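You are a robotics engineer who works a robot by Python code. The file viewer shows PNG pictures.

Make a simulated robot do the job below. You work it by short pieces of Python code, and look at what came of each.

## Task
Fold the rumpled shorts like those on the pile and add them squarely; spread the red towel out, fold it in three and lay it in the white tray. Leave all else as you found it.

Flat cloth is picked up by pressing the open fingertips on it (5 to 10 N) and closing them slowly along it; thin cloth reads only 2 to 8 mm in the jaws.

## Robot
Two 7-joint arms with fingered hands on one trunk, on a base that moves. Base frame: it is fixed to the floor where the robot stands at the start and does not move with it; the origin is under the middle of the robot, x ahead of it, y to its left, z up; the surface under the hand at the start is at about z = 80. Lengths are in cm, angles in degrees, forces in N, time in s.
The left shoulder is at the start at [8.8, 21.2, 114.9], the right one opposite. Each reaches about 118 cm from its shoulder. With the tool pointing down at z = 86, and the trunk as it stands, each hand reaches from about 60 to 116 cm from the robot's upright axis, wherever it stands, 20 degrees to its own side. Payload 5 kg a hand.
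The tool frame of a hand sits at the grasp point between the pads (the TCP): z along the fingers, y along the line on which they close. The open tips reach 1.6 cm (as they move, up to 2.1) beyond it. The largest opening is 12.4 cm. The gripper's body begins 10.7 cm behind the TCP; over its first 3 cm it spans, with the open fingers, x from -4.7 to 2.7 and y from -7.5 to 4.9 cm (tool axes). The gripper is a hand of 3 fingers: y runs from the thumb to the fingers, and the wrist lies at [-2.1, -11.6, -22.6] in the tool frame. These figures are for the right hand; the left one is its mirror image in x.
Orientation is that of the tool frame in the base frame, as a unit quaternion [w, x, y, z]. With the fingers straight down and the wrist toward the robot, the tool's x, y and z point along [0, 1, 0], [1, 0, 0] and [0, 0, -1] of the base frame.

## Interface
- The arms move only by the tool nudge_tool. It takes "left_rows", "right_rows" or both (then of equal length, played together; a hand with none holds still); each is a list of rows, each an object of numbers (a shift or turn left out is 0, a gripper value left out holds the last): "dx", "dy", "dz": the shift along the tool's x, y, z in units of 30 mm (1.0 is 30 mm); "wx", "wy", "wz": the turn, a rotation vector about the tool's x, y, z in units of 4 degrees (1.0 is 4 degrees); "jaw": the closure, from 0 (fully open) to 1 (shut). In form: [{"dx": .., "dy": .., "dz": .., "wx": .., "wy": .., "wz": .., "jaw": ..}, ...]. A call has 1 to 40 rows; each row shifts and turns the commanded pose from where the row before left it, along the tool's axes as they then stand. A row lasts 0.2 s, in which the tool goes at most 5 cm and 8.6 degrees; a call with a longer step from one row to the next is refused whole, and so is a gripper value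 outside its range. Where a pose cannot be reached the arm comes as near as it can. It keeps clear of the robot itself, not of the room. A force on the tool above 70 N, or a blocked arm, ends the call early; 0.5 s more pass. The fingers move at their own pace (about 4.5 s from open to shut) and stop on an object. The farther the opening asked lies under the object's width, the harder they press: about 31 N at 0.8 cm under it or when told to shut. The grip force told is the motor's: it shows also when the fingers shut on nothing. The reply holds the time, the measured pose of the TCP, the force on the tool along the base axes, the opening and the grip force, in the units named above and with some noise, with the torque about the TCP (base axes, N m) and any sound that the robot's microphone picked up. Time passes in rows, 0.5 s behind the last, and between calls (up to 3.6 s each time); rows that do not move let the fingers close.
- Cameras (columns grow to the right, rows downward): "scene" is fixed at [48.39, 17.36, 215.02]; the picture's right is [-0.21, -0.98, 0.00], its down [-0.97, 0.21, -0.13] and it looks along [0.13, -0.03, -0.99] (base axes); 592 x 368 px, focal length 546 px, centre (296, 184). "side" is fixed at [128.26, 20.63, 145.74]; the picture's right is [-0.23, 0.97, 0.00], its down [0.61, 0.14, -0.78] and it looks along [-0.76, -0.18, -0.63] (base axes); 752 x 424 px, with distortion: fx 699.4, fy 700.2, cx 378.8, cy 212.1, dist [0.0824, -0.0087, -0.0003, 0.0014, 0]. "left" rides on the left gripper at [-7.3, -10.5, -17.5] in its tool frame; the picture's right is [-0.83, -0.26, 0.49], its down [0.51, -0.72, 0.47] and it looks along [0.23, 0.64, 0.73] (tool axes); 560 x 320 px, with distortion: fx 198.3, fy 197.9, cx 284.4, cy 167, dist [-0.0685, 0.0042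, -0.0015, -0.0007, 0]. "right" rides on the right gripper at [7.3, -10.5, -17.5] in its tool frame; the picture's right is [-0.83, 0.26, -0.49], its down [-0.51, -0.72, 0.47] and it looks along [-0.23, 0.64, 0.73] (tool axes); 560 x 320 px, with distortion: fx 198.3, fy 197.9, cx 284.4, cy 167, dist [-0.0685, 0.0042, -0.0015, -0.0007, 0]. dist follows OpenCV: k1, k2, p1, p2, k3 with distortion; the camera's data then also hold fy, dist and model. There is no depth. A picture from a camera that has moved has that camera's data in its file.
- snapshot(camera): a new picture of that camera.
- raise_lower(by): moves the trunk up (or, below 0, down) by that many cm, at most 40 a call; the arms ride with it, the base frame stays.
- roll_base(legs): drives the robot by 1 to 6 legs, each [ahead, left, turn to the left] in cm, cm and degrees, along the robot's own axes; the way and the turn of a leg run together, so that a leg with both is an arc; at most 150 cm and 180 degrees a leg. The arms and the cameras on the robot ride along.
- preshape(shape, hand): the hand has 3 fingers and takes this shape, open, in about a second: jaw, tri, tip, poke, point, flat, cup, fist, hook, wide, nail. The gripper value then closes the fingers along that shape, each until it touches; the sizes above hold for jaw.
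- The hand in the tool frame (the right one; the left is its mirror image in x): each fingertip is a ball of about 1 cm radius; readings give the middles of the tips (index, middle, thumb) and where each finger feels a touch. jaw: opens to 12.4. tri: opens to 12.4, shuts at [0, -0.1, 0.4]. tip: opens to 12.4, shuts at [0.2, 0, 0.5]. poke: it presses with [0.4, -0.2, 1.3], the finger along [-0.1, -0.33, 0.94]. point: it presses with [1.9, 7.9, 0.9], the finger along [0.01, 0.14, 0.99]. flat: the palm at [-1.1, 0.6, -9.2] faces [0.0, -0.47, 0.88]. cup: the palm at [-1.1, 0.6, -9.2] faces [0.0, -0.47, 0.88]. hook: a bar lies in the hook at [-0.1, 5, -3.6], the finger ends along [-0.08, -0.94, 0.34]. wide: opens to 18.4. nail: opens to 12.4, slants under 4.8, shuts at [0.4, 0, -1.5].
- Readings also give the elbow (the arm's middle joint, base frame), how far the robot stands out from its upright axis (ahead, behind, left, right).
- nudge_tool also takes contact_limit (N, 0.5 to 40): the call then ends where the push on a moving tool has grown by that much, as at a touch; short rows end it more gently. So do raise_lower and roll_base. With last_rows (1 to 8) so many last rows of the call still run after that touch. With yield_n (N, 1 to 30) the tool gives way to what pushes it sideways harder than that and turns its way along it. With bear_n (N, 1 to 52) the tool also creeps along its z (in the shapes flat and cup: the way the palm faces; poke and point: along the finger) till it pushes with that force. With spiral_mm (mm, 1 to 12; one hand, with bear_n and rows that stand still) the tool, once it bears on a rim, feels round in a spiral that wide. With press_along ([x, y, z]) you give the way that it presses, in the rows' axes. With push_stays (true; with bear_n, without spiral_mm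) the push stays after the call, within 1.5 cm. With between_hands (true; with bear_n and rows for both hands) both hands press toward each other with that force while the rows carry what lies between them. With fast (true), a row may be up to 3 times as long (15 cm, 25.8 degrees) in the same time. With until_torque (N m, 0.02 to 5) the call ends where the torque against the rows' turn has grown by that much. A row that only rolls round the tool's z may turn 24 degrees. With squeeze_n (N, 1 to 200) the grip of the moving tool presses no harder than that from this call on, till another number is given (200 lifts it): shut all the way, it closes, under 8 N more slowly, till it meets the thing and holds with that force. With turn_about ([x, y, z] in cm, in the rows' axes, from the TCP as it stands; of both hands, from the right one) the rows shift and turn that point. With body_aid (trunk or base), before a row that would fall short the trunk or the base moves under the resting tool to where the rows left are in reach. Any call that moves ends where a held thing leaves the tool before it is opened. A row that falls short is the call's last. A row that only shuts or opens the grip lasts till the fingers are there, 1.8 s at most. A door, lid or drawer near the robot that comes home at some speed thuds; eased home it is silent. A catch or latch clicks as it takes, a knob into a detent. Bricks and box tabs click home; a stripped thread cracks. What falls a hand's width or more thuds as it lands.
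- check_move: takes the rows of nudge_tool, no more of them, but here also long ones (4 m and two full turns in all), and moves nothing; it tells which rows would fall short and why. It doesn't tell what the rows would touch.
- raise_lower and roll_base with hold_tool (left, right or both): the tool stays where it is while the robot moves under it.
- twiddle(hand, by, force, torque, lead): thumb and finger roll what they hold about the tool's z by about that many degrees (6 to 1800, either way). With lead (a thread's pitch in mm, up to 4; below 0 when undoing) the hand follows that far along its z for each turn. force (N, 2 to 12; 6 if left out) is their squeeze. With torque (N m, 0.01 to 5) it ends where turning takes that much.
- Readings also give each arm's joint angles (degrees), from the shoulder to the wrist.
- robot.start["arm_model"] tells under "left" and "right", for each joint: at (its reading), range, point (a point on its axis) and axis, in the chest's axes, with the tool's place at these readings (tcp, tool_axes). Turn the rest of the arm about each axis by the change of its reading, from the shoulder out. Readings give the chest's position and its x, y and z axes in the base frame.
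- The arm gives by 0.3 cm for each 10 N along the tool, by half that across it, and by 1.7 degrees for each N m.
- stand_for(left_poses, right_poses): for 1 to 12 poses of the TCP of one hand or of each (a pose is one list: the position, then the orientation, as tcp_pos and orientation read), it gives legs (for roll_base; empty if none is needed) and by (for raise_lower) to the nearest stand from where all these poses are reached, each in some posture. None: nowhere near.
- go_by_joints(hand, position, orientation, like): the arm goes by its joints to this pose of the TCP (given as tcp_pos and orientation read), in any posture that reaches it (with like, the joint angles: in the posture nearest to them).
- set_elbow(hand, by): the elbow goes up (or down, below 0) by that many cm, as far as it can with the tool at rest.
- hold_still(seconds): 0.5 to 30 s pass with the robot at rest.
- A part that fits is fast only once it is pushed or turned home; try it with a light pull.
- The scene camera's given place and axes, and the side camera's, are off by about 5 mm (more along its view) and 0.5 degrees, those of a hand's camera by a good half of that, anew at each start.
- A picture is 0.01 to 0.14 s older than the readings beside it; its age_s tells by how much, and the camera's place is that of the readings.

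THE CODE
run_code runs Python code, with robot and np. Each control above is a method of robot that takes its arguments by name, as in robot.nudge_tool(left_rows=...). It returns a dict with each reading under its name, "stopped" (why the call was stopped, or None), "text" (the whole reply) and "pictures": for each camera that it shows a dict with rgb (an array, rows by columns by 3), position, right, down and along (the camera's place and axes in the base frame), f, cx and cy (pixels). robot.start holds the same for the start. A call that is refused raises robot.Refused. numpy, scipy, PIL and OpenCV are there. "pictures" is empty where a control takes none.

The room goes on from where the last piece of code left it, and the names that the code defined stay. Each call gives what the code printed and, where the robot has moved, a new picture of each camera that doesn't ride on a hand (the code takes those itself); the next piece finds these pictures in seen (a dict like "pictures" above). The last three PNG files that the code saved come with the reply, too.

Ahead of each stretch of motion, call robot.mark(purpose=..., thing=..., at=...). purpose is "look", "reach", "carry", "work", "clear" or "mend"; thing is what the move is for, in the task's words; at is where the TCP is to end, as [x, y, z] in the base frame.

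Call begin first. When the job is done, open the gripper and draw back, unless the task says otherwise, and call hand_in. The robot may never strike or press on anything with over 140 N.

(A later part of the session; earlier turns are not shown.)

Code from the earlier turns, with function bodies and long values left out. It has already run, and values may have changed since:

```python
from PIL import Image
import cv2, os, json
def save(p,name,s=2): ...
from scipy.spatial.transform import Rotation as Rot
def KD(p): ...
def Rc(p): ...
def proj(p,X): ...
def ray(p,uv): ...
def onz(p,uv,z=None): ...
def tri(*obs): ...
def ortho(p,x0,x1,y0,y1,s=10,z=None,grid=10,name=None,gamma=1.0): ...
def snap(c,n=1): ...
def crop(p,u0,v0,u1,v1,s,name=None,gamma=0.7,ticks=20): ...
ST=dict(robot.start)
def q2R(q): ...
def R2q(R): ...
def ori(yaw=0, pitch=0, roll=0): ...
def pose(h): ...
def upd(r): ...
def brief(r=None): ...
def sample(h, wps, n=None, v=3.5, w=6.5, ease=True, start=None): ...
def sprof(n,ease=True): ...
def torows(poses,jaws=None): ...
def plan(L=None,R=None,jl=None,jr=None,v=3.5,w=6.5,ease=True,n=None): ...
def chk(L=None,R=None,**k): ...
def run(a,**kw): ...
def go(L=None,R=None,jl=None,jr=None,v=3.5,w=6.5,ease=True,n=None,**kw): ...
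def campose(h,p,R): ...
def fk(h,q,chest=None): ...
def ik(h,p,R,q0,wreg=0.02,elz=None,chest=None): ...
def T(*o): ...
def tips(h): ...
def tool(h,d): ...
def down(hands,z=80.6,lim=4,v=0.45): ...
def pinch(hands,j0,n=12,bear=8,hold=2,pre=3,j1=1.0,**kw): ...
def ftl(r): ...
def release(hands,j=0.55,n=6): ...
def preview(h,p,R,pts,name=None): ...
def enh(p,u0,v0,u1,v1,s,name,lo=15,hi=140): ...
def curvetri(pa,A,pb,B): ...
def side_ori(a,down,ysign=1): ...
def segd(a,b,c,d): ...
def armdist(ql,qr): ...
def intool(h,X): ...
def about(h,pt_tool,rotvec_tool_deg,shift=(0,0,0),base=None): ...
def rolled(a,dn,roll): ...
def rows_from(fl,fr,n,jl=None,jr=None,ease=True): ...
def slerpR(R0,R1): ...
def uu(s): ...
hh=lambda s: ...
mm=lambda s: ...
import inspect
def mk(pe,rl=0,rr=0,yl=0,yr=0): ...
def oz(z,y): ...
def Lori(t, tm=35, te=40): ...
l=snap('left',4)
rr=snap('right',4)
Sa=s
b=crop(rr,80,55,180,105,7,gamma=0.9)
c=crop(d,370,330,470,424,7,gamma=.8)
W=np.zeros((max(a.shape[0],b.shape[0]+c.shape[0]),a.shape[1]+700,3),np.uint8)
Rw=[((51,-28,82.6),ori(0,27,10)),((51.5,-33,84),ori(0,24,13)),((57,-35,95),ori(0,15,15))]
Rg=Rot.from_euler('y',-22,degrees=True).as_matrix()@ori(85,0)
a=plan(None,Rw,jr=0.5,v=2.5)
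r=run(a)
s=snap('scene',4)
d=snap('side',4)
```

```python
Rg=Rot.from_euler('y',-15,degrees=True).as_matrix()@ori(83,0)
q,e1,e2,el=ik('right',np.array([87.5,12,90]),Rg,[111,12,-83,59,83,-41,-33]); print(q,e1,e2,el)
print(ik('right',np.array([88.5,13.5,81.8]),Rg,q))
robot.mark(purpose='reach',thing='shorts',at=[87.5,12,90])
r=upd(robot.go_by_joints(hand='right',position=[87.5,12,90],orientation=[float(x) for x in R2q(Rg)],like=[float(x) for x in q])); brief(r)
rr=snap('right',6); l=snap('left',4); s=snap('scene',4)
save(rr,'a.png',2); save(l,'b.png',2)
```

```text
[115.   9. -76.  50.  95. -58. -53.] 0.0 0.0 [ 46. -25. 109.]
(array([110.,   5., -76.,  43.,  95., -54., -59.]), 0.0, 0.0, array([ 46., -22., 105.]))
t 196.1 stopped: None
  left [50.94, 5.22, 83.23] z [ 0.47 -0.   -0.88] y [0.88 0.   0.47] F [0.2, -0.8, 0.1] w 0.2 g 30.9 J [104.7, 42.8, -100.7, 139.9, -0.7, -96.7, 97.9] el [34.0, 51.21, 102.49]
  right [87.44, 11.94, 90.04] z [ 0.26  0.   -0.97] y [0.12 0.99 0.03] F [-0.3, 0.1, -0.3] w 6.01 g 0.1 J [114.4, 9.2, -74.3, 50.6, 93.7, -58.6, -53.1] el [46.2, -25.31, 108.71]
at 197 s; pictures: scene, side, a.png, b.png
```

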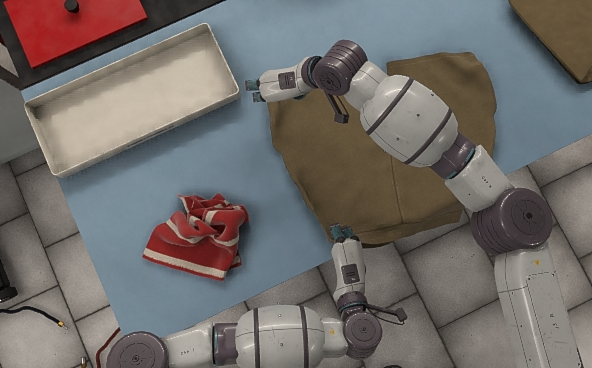

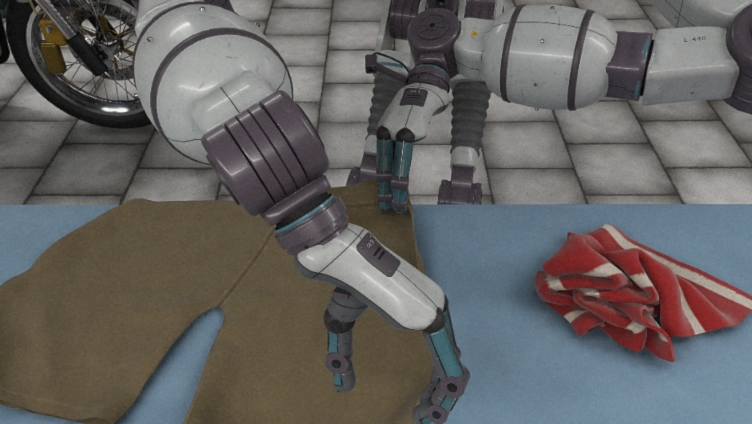

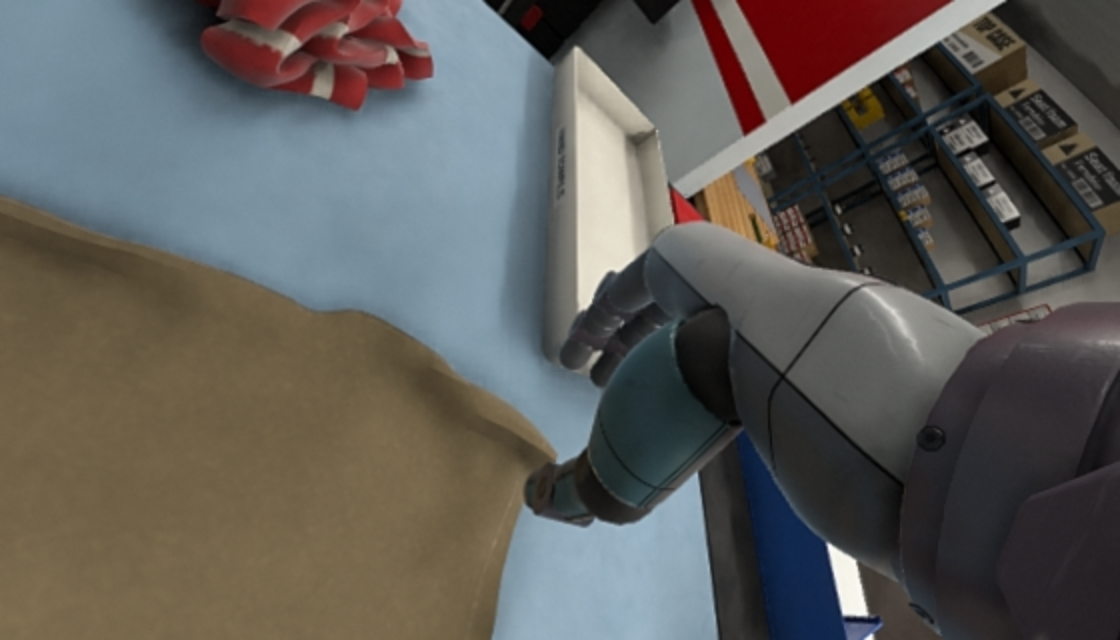

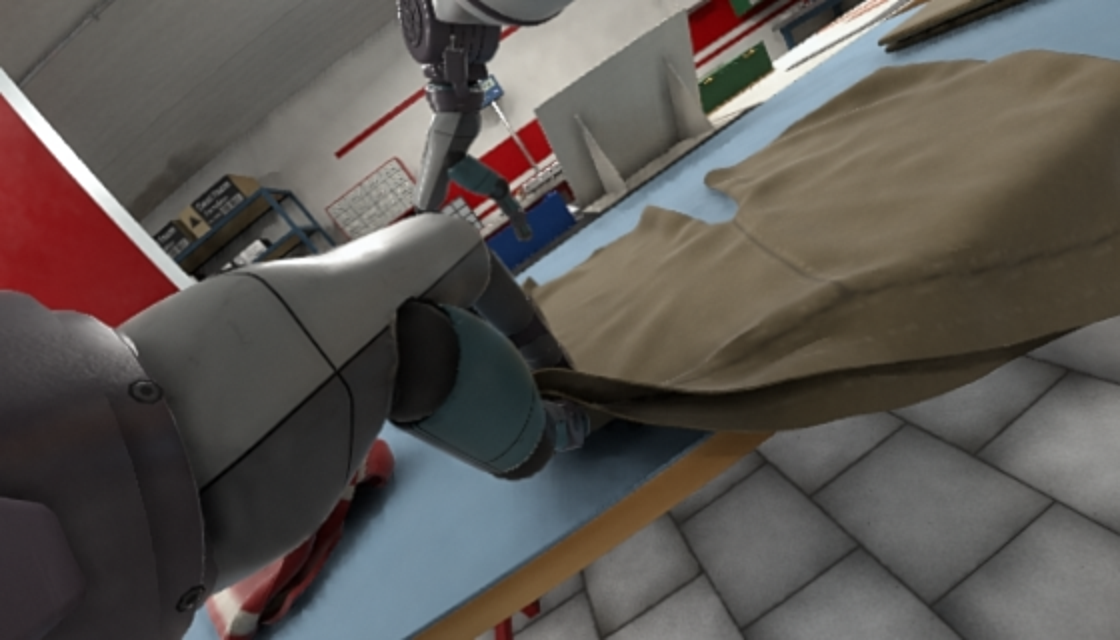

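```python
enh(rr,190,150,310,270,8,'a.png',20,170)
ortho(rr,70,100,0,30,25,z=81.5,grid=5,name='b.png',gamma=.8)
print(tips('right'))
print(T((Sa,(239.5,96)),(rr,(291,185))))
```

```text
[[87.3 16.1 89.6]
 [89.6 15.9 90.1]
 [87.1  7.7 89.5]]
(array([91.6, 21.8, 83.2]), array([2.02, 2.02]))
at 197 s; pictures: a.png, b.png
```

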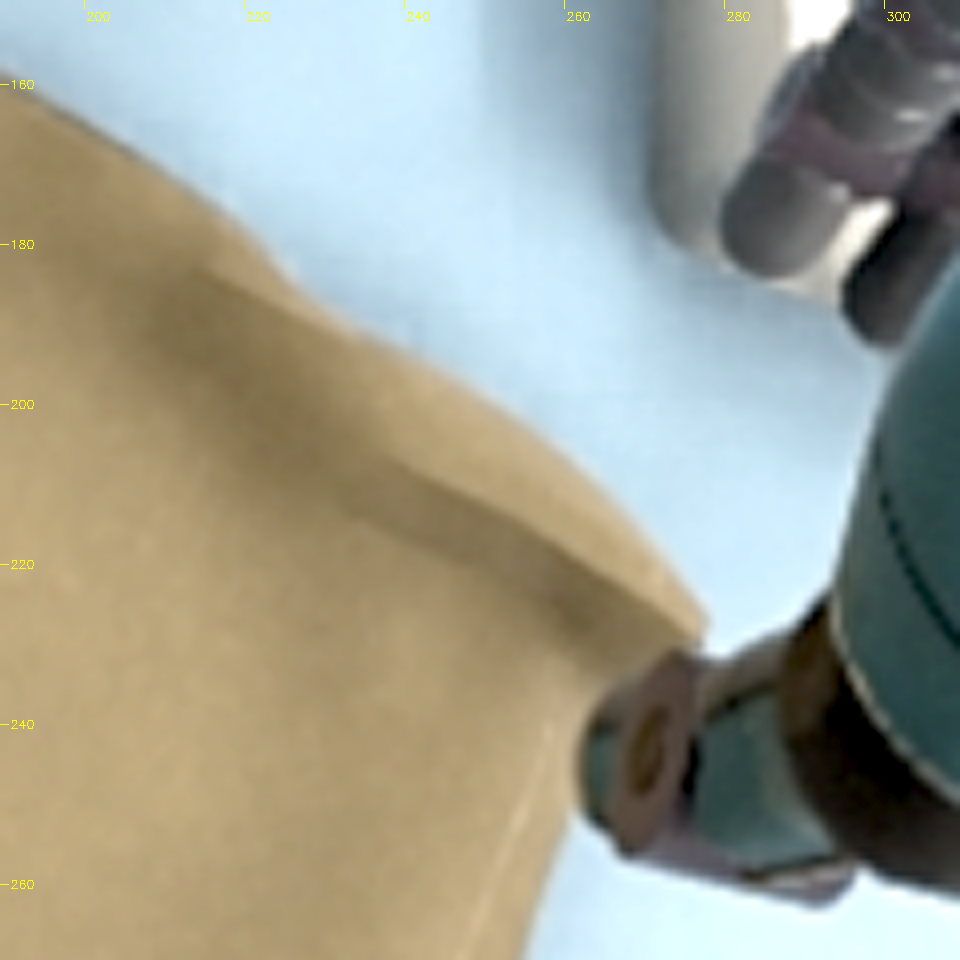

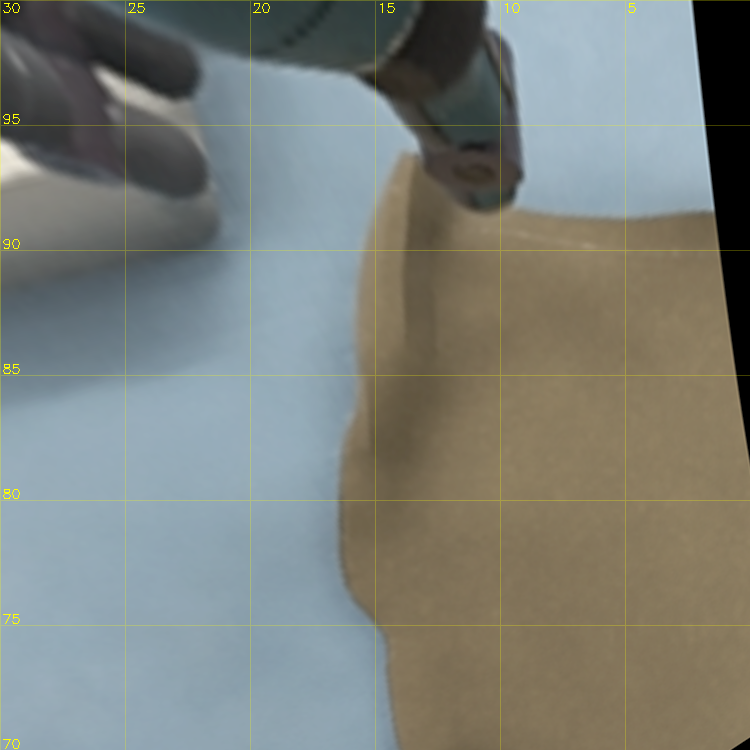

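```python
robot.mark(purpose='reach',thing='shorts',at=[88.3,13.3,81.8])
Rg2=Rot.from_euler('y',-12,degrees=True).as_matrix()@ori(88,0)
r=go(None,[((88.2,13.3,86),Rg2),((88.3,13.3,83.2),Rg2)],v=2.5)
r=down(['right'])
print(tips('right'))
rr0=snap('right',3)
r=pinch(['right'],0.5,bear=7,pre=1)
rr=snap('right',6); s=snap('scene',4); d=snap('side',3)
print(tips('right'))
Image.fromarray(np.hstack([enh(rr0,200,130,340,290,5,None,20,170),enh(rr,200,130,340,290,5,None,20,170)])).save('a.png')
```

```text
t 198.3 stopped: None
  left [50.95, 5.23, 83.24] z [ 0.47  0.   -0.88] y [0.88 0.01 0.47] F [0.3, -0.7, 0.2] w 0.2 g 31.0 J [104.7, 42.8, -100.7, 139.9, -0.7, -96.7, 97.9] el [34.0, 51.21, 102.49]
  right [88.35, 13.39, 83.13] z [ 0.21  0.   -0.98] y [0.03 1.   0.01] F [-0.3, 0.2, 0.1] w 6.01 g 0.2 J [111.4, 1.0, -71.3, 34.4, 96.3, -62.1, -67.5] el [45.9, -18.49, 106.41]
t 199.8 stopped: stopped in row 5 (right hand): the force on the tool changed by as much as was asked; the commanded pose now lies on the row's line, as far along as the tool got
  left [50.96, 5.18, 83.26] z [ 0.47  0.   -0.88] y [0.88 0.   0.47] F [0.2, -0.3, 0.1] w 0.2 g 30.8 J [104.6, 42.8, -100.7, 139.9, -0.7, -96.7, 97.9] el [34.0, 51.09, 102.49]
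  right [88.33, 13.37, 82.01] z [ 0.21  0.   -0.98] y [0.03 1.   0.01] F [0.1, -0.1, -0.1] w 6.01 g 0.1 J [111.3, 0.9, -73.3, 33.6, 98.3, -61.0, -68.5] el [45.79, -18.4, 106.3]
[[87.8 17.5 81.5]
 [90.1 17.5 81.9]
 [88.3  9.1 81.6]]
t 204.3 stopped: None
  left [50.87, 5.27, 83.38] z [ 0.47 -0.   -0.88] y [0.88 0.   0.47] F [0.5, -0.8, 0.3] w 0.2 g 31.3 J [104.6, 42.9, -100.7, 139.9, -0.7, -96.7, 97.9] el [34.0, 51.21, 102.61]
  right [88.38, 13.4, 81.86] z [ 0.21  0.   -0.98] y [0.04 1.   0.01] F [-0.6, 0.1, 7.9] w 0.81 g 30.8 J [111.1, 0.5, -72.9, 32.9, 98.2, -61.0, -69.0] el [45.81, -18.09, 106.2]
left_fingertips: [[-0.43, 1.35, 0.47], [1.52, 0.86, 0.4], [0.11, -0.37, 0.04]]
right_fingertips: [[0.86, 1.19, 0.34], [-1.46, 0.96, 0.3], [-0.01, -0.57, 0.09]]
right_touch: [[1.29, 1.18, 1.46], -, -]
[[87.7 14.6 81.4]
 [89.9 14.3 81.9]
 [88.4 12.8 81.8]]
at 204 s; pictures: scene, side, a.png
```

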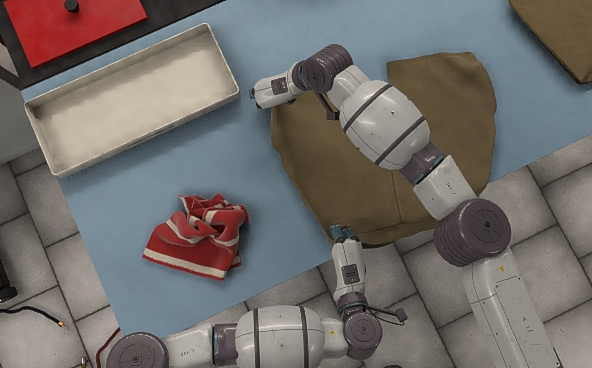

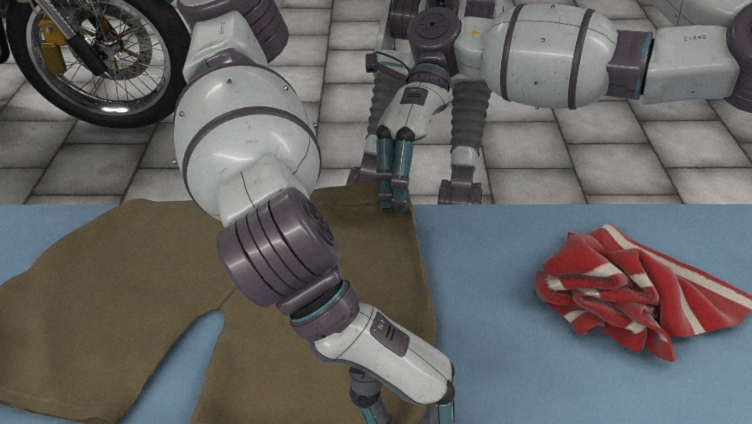

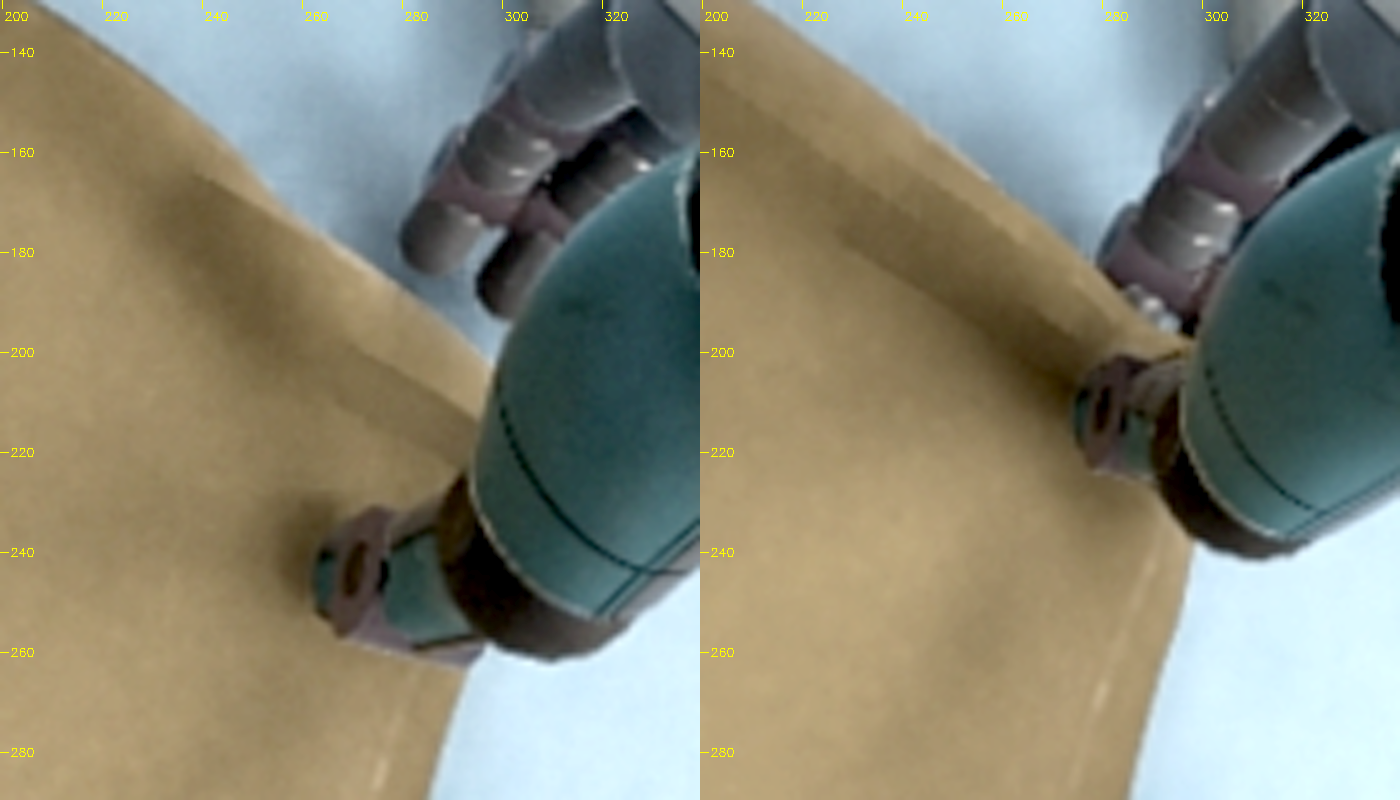

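```python
pL,RL0=pose('left'); pR,RR0=pose('right')
def arc(p0,p1,yc,zc,dip,t):
    a0=np.arctan2(p0[2]-zc,p0[1]-yc); a1=np.arctan2(p1[2]-zc,p1[1]-yc)
    r0=np.hypot(p0[2]-zc,p0[1]-yc); r1=np.hypot(p1[2]-zc,p1[1]-yc)
    a=a0+(a1-a0)*t; r=r0+(r1-r0)*t-dip*np.sin(np.pi*t)**0.8
    return np.array([p0[0]+(p1[0]-p0[0])*t,yc+r*np.cos(a),zc+r*np.sin(a)])
def fl(t):
    t=float(np.clip(t,0,1)); tilt=np.interp(t,[0,.17,.5,1],[28,30,42,48])
    return arc(pL,(51,-27.0,83.4),-11.1,80.5,1.3,t), ori(0,tilt)@Rot.from_euler('z',175*t,degrees=True).as_matrix()
def fr(t):
    t=float(np.clip(t,0,1))
    return arc(pR,(88.2,-38.0,84.6),-12.4,80.5,0.7,t), slerpR(RR0,ori(90,30),t**1.3)
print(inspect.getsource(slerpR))
a=rows_from(fl,fr,28)
r=robot.check_move(**a); print(r['text'])
```

```text
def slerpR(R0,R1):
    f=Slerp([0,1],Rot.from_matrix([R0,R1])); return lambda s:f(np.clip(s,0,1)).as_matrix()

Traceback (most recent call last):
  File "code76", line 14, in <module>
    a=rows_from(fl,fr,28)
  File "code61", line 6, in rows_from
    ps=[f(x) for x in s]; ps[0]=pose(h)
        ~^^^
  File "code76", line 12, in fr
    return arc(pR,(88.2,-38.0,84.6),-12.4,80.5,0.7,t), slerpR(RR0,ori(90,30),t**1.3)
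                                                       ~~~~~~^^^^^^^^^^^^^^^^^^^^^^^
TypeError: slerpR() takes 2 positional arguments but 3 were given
at 204 s; pictures: none, as the robot has not moved
```

```python
def fr(t):
    t=float(np.clip(t,0,1))
    return arc(pR,(88.2,-38.0,84.6),-12.4,80.5,0.7,t), slerpR(RR0,ori(90,30))(t**1.3)
a=rows_from(fl,fr,29)
r=robot.check_move(**a); print(r['text'])
if 'every row' in r['text']:
    robot.mark(purpose='work',thing='shorts',at=[88.2,-38,84.6])
    r=run(a); brief(r)
    s=snap('scene',4); d=snap('side',4); l=snap('left',4); rr=snap('right',4)
    ortho(s,40,110,-55,30,12,name='a.png'); save(d,'b.png',2)
    Image.fromarray(np.vstack([cv2.resize(l['rgb'],None,fx=2,fy=2,interpolation=cv2.INTER_CUBIC),cv2.resize(rr['rgb'],None,fx=2,fy=2,interpolation=cv2.INTER_CUBIC)])).save('c.png')
```

```text
max step 2.75 max turn 6.52
left hand would fall short: row 26, 27 (row 26: the arm would meet the other arm; short by 0.3 cm and 1.0 degrees; the last pose is in reach with the trunk moved by -10.0 cm; with body_aid the robot looks for a place from which the rows are in reach)
right hand would fall short: row 20, 21, 22, 23, 24, 25, 26, 27, 28, 29 (row 20: the arm is stretched; short by 1.0 cm and 0.0 degrees; no clear posture reaches the last pose from here; it does with the base 10.0 cm ahead and 0.0 to the left and the trunk moved by -30.0; with body_aid the robot looks for a place from which the rows are in reach)
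left fingertips at the last pose, as now bent (base frame): [[50.6, -26.7, 81.9], [50.9, -28.6, 82.4], [51.5, -27.1, 83.5]]
right fingertips at the last pose, as now bent (base frame): [[87.5, -36.8, 84.7], [89.8, -37.0, 84.6], [88.3, -38.5, 84.0]]
at 204 s; pictures: scene, side
```

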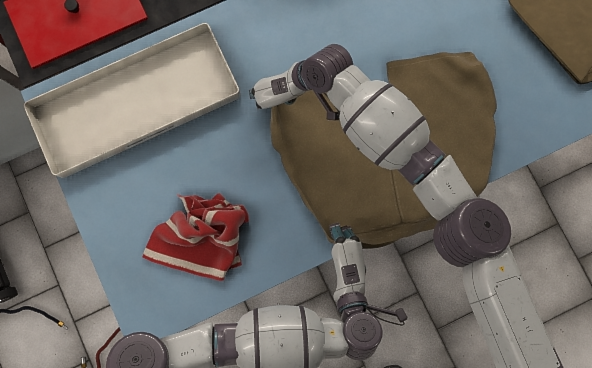

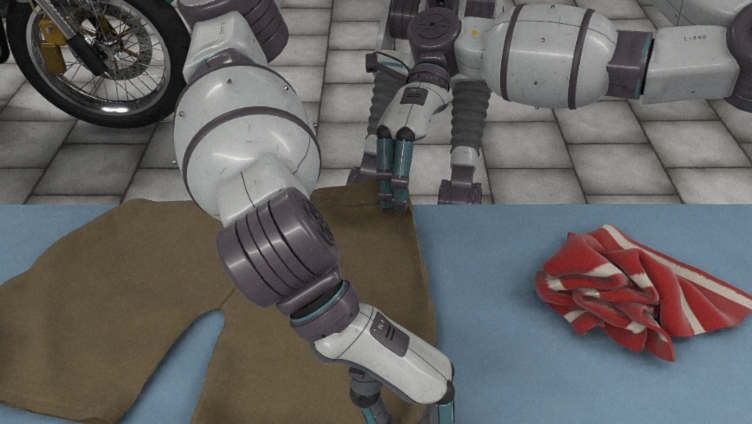

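```python
import io,contextlib
def mkfold(yaw,pit,tf,te,spin=175):
    RE=Rot.from_euler('y',-tf,degrees=True).as_matrix()@ori(yaw,pit)
    def fl(t):
        t=float(np.clip(t,0,1)); tilt=np.interp(t,[0,.17,.5,1],[28,30,min(42,te),te])
        return arc(pL,(51,-27.0,83.4),-11.1,80.5,1.3,t), ori(0,tilt)@Rot.from_euler('z',spin*t,degrees=True).as_matrix()
    def fr(t):
        t=float(np.clip(t,0,1))
        return arc(pR,(88.2,-38.0,84.6),-12.4,80.5,0.7,t), slerpR(RR0,RE)(t)
    with contextlib.redirect_stdout(io.StringIO()): a=rows_from(fl,fr,29)
    return a,RE
for o in [(85,25,20,45),(80,25,20,45),(75,25,20,45),(85,25,28,45),(75,25,25,38),(70,30,15,45),(80,15,25,45)]:
    a,RE=mkfold(*o); r=robot.check_move(**a)
    print(o,ik('right',np.array([88.2,-38,84.6]),RE,ST['right_joint angles']),[x[:170] for x in r['text'].split('\n') if 'fingertips' not in x])
```

```text
(85, 25, 20, 45) (array([ 109.,   27.,  -50.,    9.,  120.,  -89., -120.]), 0.48, 1.9, array([ 42., -40., 107.])) ['left hand would fall short: row 29 (row 29: the arm would meet the other arm; short by 0.6 cm and 2.0 degrees; the last pose is in reach with the trunk moved by -10.0 cm;', 'right hand would fall short: row 27, 28, 29 (row 27: the arm is stretched; short by 0.9 cm and 0.0 degrees; the last pose is in reach with the trunk moved by -5.0 cm; wit']
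(80, 25, 20, 45) (array([ 106.,   29.,  -48.,   15.,  122.,  -86., -116.]), 0.03, 0.1, array([ 41., -42., 105.])) ['every row is in reach']
(75, 25, 20, 45) (array([ 100.,   35.,  -45.,   30.,  123.,  -78., -108.]), 0.0, 0.0, array([ 37., -46., 102.])) ['every row is in reach']
(85, 25, 28, 45) (array([ 105.,   31.,  -47.,   19.,  122.,  -86., -124.]), 0.02, 0.1, array([ 40., -43., 104.])) ['every row is in reach']
(75, 25, 25, 38) (array([  97.,   36.,  -43.,   35.,  123.,  -75., -111.]), 0.0, 0.0, array([ 36., -48., 100.])) ['every row is in reach']
(70, 30, 15, 45) (array([  99.,   34.,  -43.,   28.,  125.,  -78., -104.]), 0.0, 0.0, array([ 37., -46., 101.])) ['every row is in reach']
(80, 15, 25, 45) (array([ 100.,   38.,  -50.,   41.,  117.,  -72., -106.]), 0.0, 0.0, array([ 36., -49., 102.])) ['every row is in reach']
at 204 s; pictures: scene, side
```

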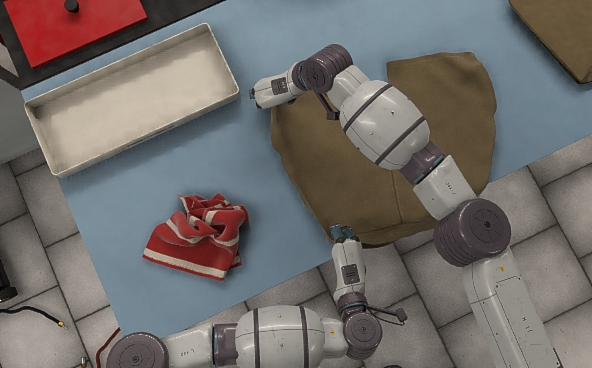

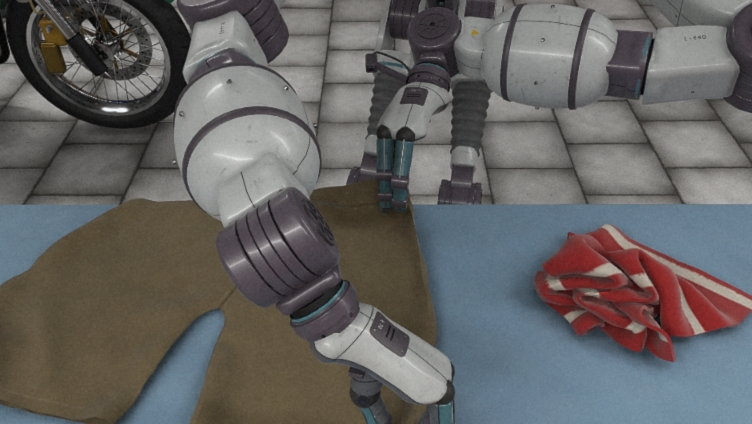

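```python
a,RE=mkfold(78,23,21,45); r=robot.check_move(**a); print(r['text'][:200])
def hands_img(name='c.png',n=4):
    global l,rr
    l=snap('left',n); rr=snap('right',n)
    Image.fromarray(np.vstack([cv2.resize(l['rgb'],None,fx=2,fy=2,interpolation=cv2.INTER_CUBIC),cv2.resize(rr['rgb'],None,fx=2,fy=2,interpolation=cv2.INTER_CUBIC)])).save(name)
if 'every row' in r['text']:
    robot.mark(purpose='work',thing='shorts',at=[88.2,-38,84.6])
    r=run(a); brief(r)
    s=snap('scene',4); d=snap('side',4)
    ortho(s,40,110,-55,30,12,name='a.png'); save(d,'b.png',2); hands_img()
```

```text
every row is in reach
left fingertips at the last pose, as now bent (base frame): [[50.5, -26.7, 82.0], [50.8, -28.6, 82.4], [51.5, -27.1, 83.5]]
right fingertips at the last pose, as now bent (base f
t 210.7 stopped: None
  left [51.1, -27.07, 83.32] z [ 0.71 -0.   -0.71] y [-0.71 -0.09 -0.7 ] F [0.3, -1.1, 0.6] w 0.2 g 31.0 J [133.3, -5.0, -108.2, 95.9, 89.8, -68.4, -75.4] el [45.49, 13.69, 122.0]
  right [88.23, -38.02, 84.34] z [ 0.4   0.38 -0.83] y [0.04 0.9  0.43] F [-0.2, 0.5, -0.2] w 0.22 g 14.7 J [102.1, 34.4, -48.2, 28.9, 121.9, -79.3, -109.8] el [37.97, -45.9, 102.31]
at 211 s; pictures: scene, side, a.png, b.png, c.png
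```

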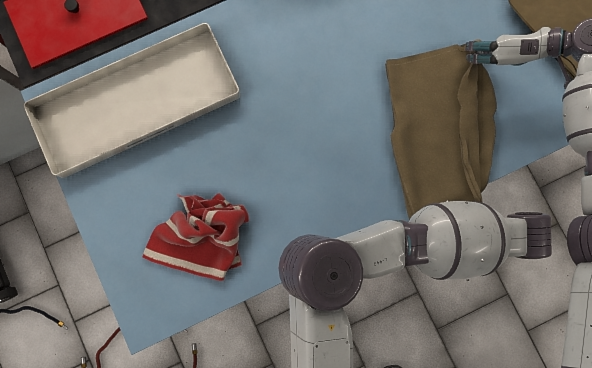

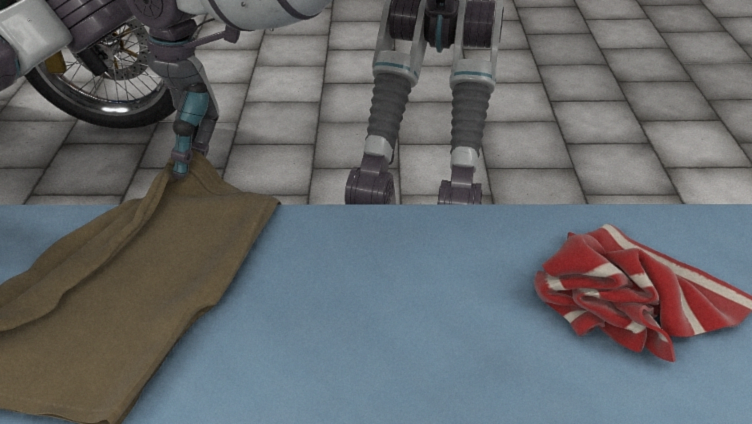

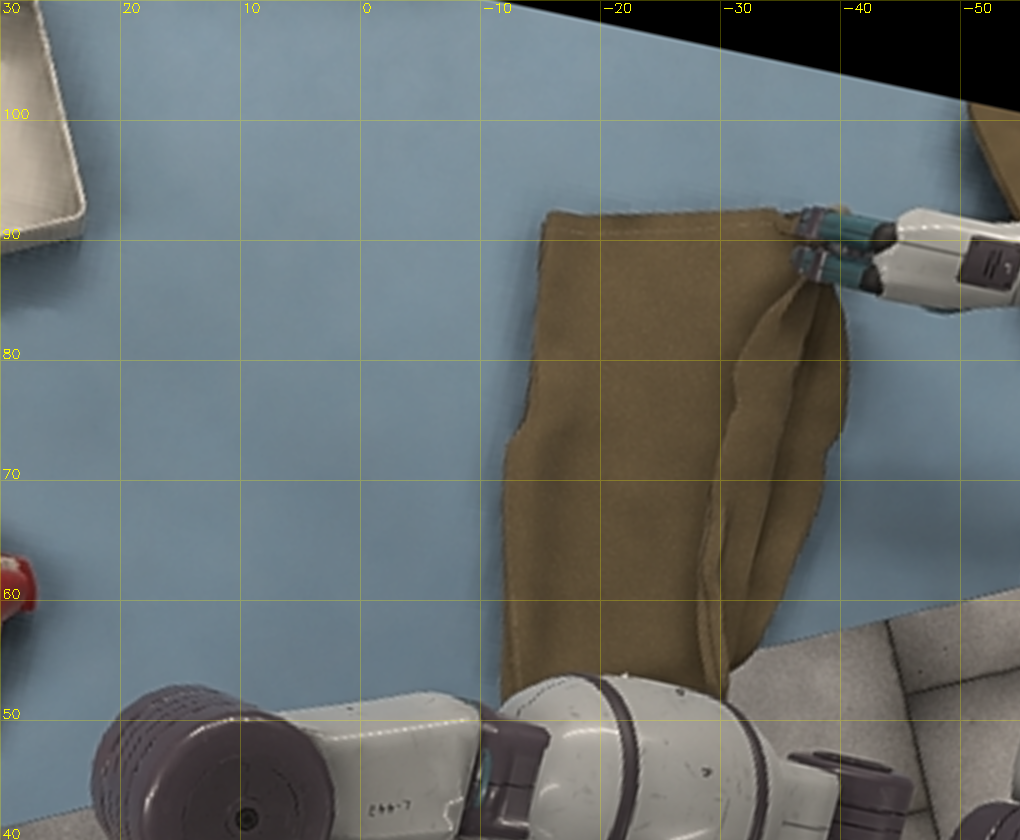

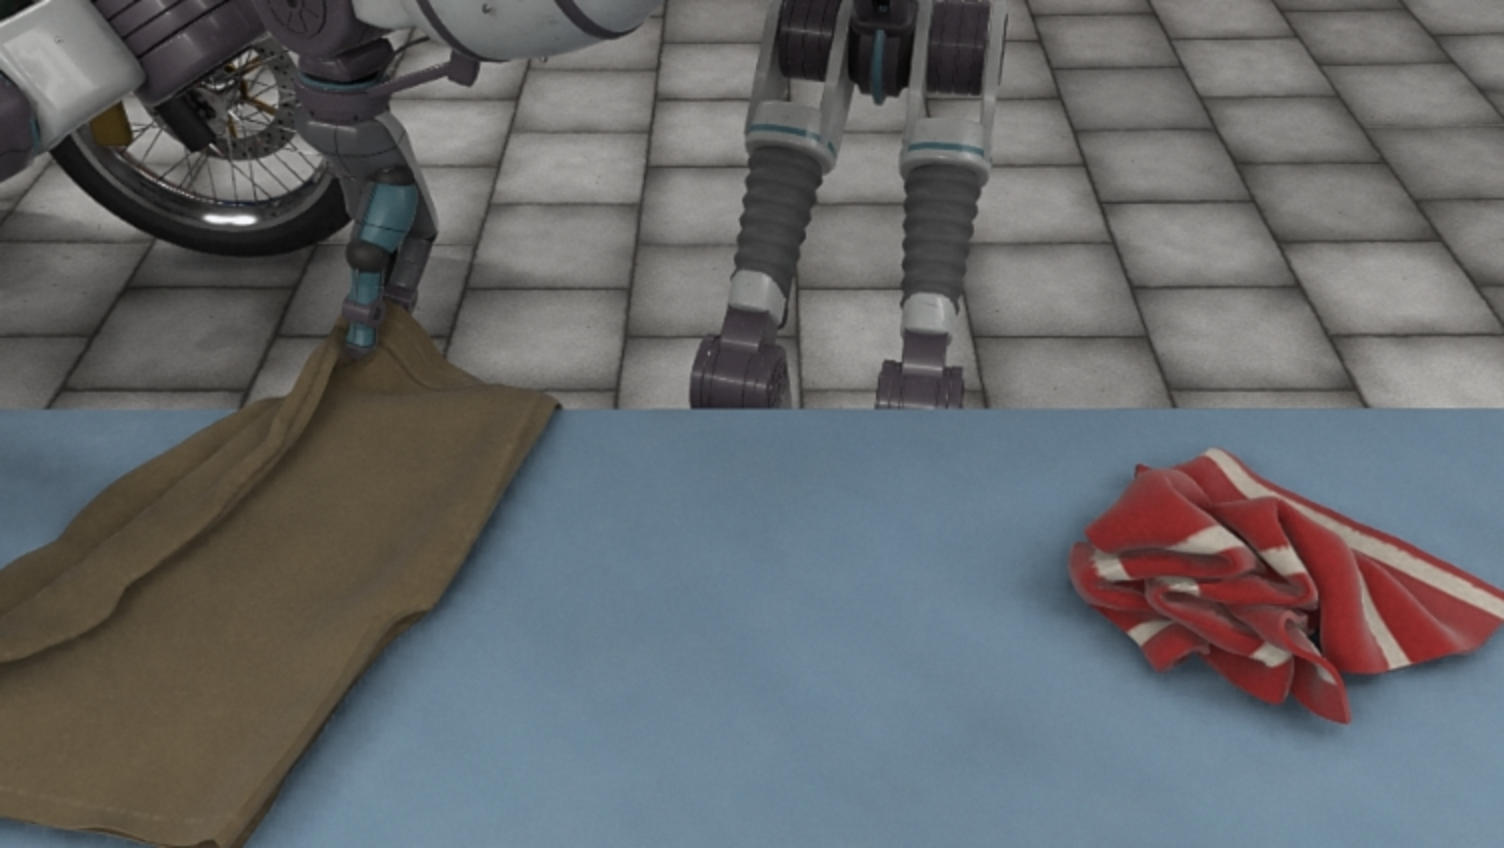

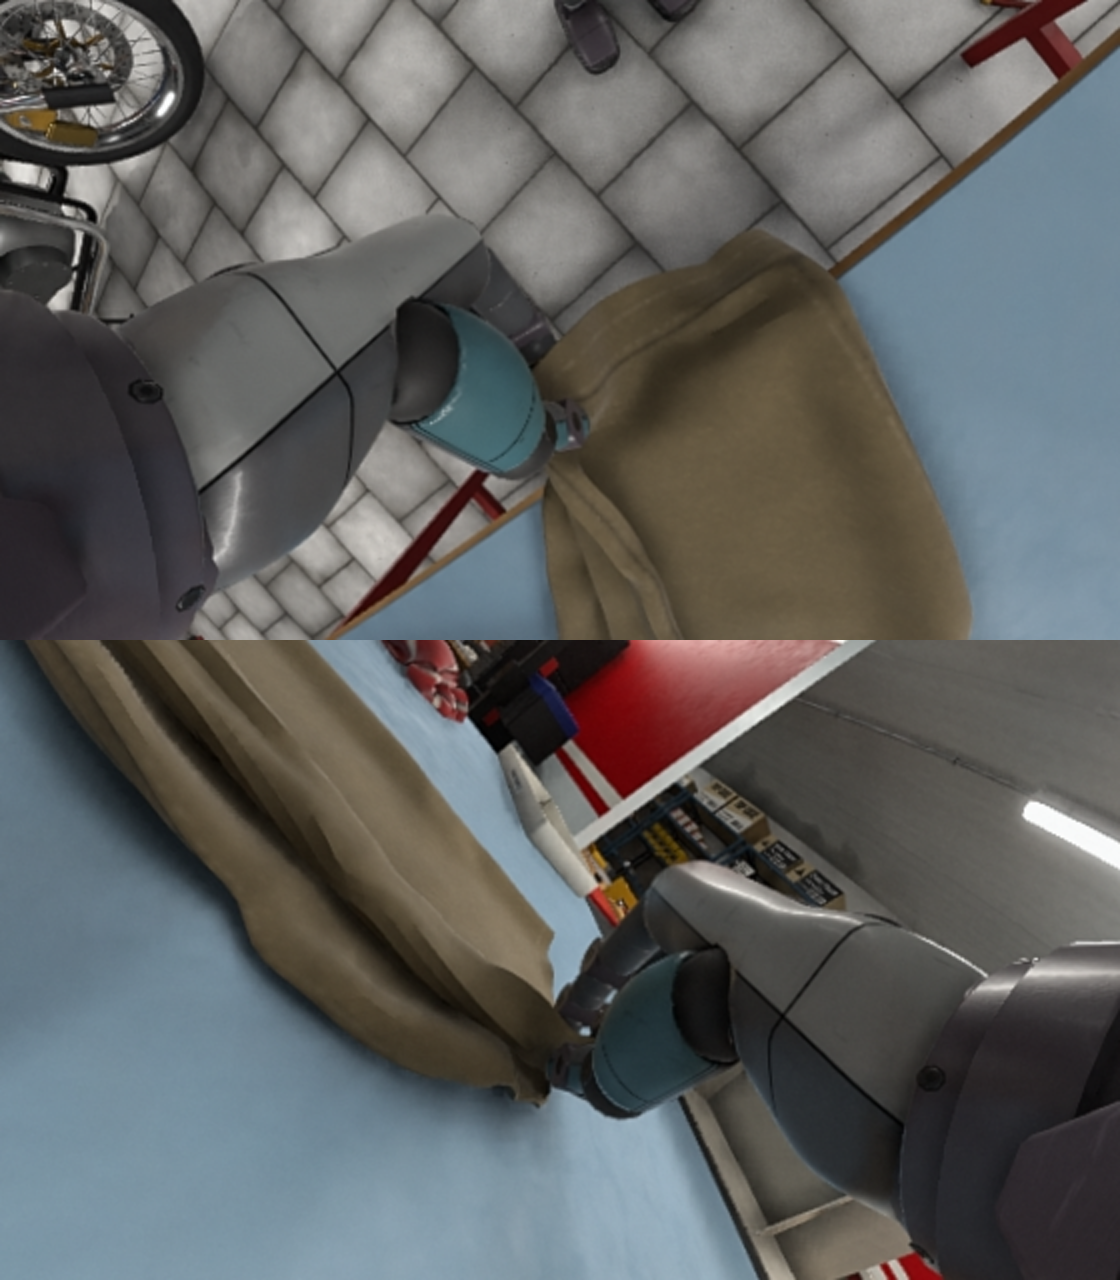

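```python
s=snap('scene',8); d=snap('side',8); rr=snap('right',6); l=snap('left',6)
enh(s,430,40,510,210,6,'a.png',30,150)
enh(d,0,160,200,350,6,'b.png',30,150)
enh(rr,0,0,300,240,4,'c.png',20,170)
```

```text
at 211 s; pictures: a.png, b.png, c.png
```

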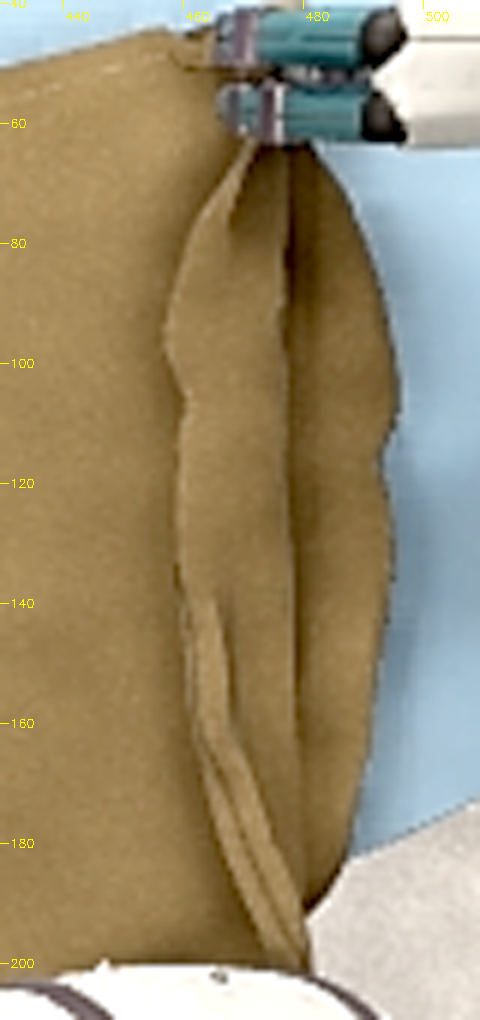

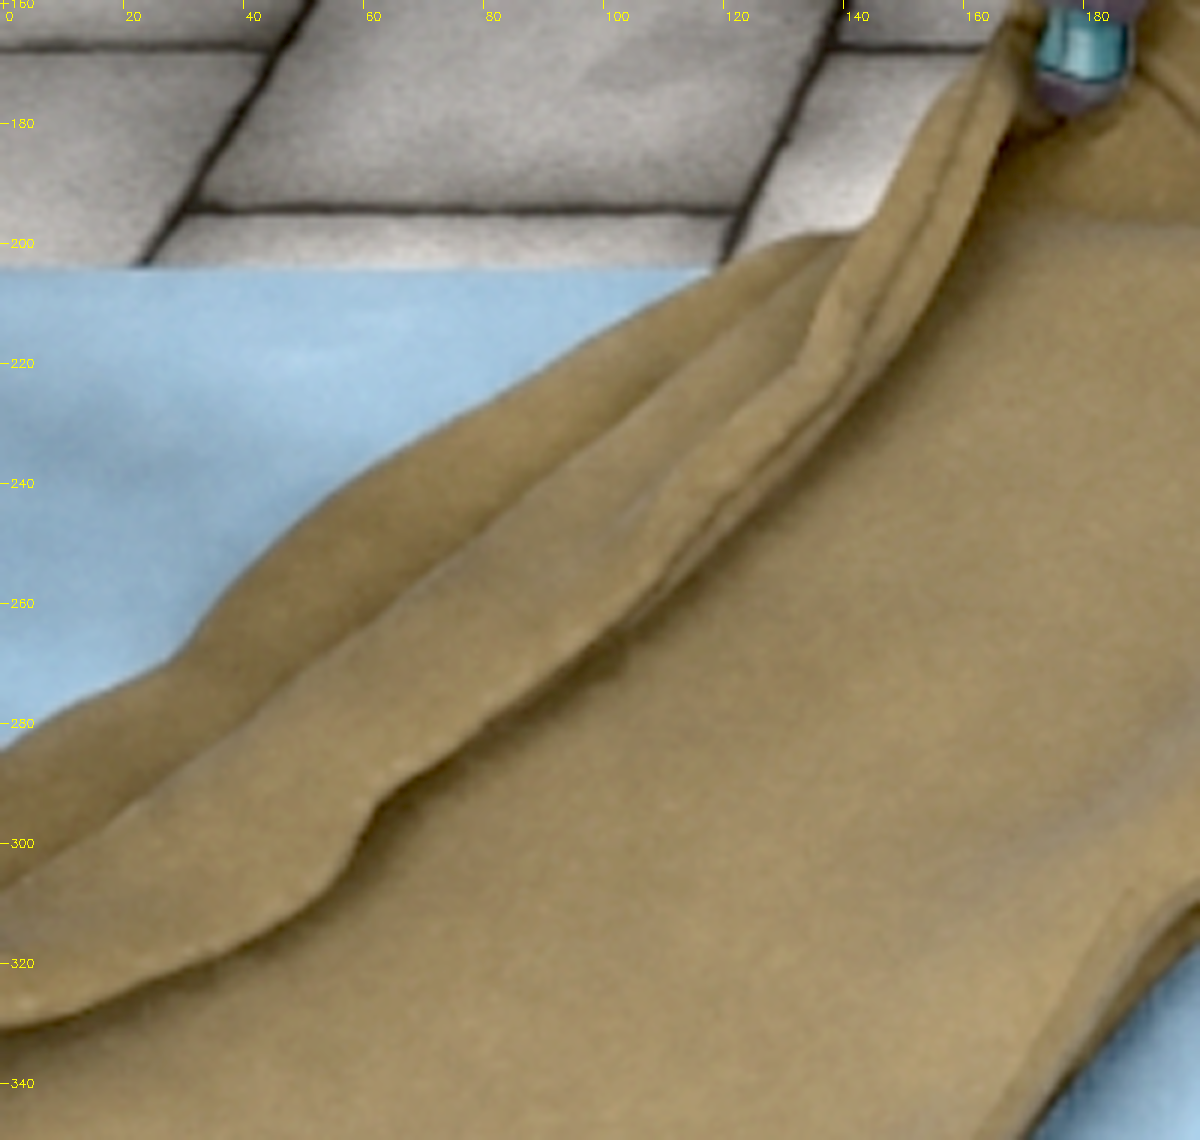

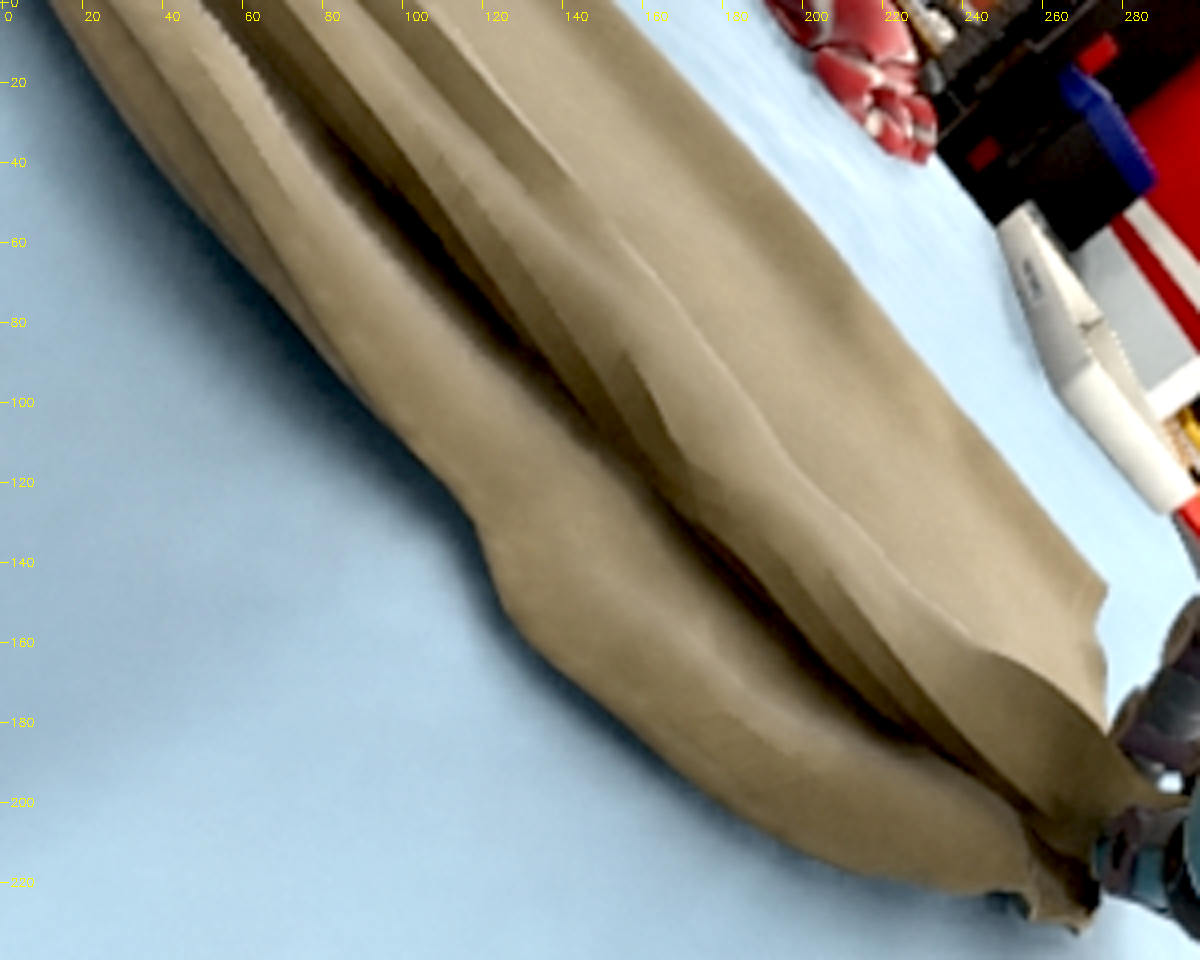

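```python
edge_s=[(462,76),(458.5,86),(457,95),(460,105),(459,120),(459.5,135),(461.5,152),(464,168),(468,183)]
edge_d=[(0,330),(10,328.5),(25,322),(42,316),(54,308),(62,293),(80,280),(100,264),(120,246),(140,226),(155,206),(165,185)]
edge_r=[(276,182),(262,169),(248,162),(228,146),(214,131),(198,117),(180,92),(160,68),(140,41),(110,2)]
curvetri(s,edge_s,d,edge_d); print(); curvetri(s,edge_s,rr,edge_r)
print('fold')
fold_s=[(477,70),(476.5,90),(477,110),(477.5,130),(478.5,150),(479,170)]
fold_d=[(0,307),(30,286),(60,264),(90,238),(115,217),(135,202)]
curvetri(s,fold_s,d,fold_d)
for uv in [(150,110),(180,140),(210,170)]: print(onz(rr,uv,81.5))
```

```text
(462, 76) [ 83.1 -32.4  83.7] 0.01
(458.5, 86) [ 80.9 -31.1  83.2] 0.0
(457, 95) [ 78.3 -29.5  85. ] 0.01
(460, 105) [ 75.9 -30.   83.8] 0.01
(459, 120) [ 72.3 -28.8  83.9] 0.01
(459.5, 135) [ 68.6 -27.9  84.2] 0.0
(461.5, 152) [ 64.4 -27.2  84.3] 0.01
(464, 168) [ 60.2 -26.3  86.1] 0.01
(468, 183) [ 56.7 -26.9  85.4] 0.38

(462, 76) [ 83.3 -32.7  82.7] 0.0
(458.5, 86) [ 81.2 -31.5  81.9] 0.0
(457, 95) [ 79.1 -30.7  81.6] 0.0
(460, 105) [ 76.4 -30.8  81.6] 0.01
(459, 120) [ 72.7 -29.6  81.7] 0.01
(459.5, 135) [ 68.9 -28.7  81.9] 0.01
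(461.5, 152) [ 64.6 -28.   82.2] 0.01
(464, 168) [ 61.9 -27.2  81.9] 1.36
(468, 183) [ 59.7 -26.6  81.6] 3.14
fold
(477, 70) [ 82.9 -35.   85.8] 0.52
(476.5, 90) [ 78.7 -34.7  84.3] 0.0
(477, 110) [ 73.8 -33.7  84. ] 0.0
(477.5, 130) [ 68.9 -32.5  84.3] 0.01
(478.5, 150) [ 64.  -31.4  84.4] 0.0
(479, 170) [ 59.3 -30.8  83.6] 0.21
[ 73.16468609 -36.04274678  81.5       ]
[ 76.37777164 -36.53128954  81.5       ]
[ 79.99122126 -37.14539057  81.5       ]
at 211 s; pictures: none, as the robot has not moved
```

```python
Rk=ori(78,-22)
tipT=np.array([-0.35,5.6,0.9])
pk=np.array([75,-27,84.0])-Rk@tipT; print(pk)
W=[((87.8,-41,86),RE),((83,-39,91.5),slerpR(RE,Rk)(.4)),(pk+[1,-0.5,3.5],Rk),(pk,Rk)]
a=plan(None,W,jr=lambda s:float(np.interp(s,[0,.2,.5,1],[.6,.6,.25,.25])),v=2.5)
a['right_rows']=[{'jaw':0.6}]*3+a['right_rows']
r=robot.check_move(**a); print(r['text'])
if 'every row' in r['text']:
    robot.mark(purpose='mend',thing='shorts',at=[float(x) for x in pk.round(1)])
    r=run(a); brief(r); print(tips('right'))
    s=snap('scene',4); d=snap('side',4)
    ortho(s,40,110,-55,30,12,name='a.png'); save(d,'b.png',2); hands_img()
```

```text
[ 73.64821969 -31.67621933  86.93226239]
every row is in reach
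right fingertips at the last pose, as now bent (base frame): [[73.0, -30.6, 86.2], [75.4, -31.3, 86.3], [73.5, -32.3, 87.1]]
t 215.5 stopped: None
  left [51.0, -27.02, 83.32] z [ 0.71 -0.   -0.71] y [-0.71 -0.09 -0.7 ] F [0.5, -0.8, 0.4] w 0.2 g 31.1 J [133.0, -5.0, -108.4, 95.9, 89.7, -68.1, -75.3] el [45.51, 13.7, 122.21]
  right [73.67, -31.57, 87.08] z [-0.08 -0.36 -0.93] y [ 0.19  0.91 -0.37] F [-0.2, -0.9, 0.3] w 9.56 g 0.0 J [111.9, 44.5, -74.6, 74.2, 92.0, -85.4, -49.6] el [34.88, -52.1, 108.99]
[[ 73.9 -26.5  84.5]
 [ 76.3 -27.1  84.5]
 [ 72.5 -37.   88.9]]
at 216 s; pictures: scene, side, a.png, b.png, c.png
```

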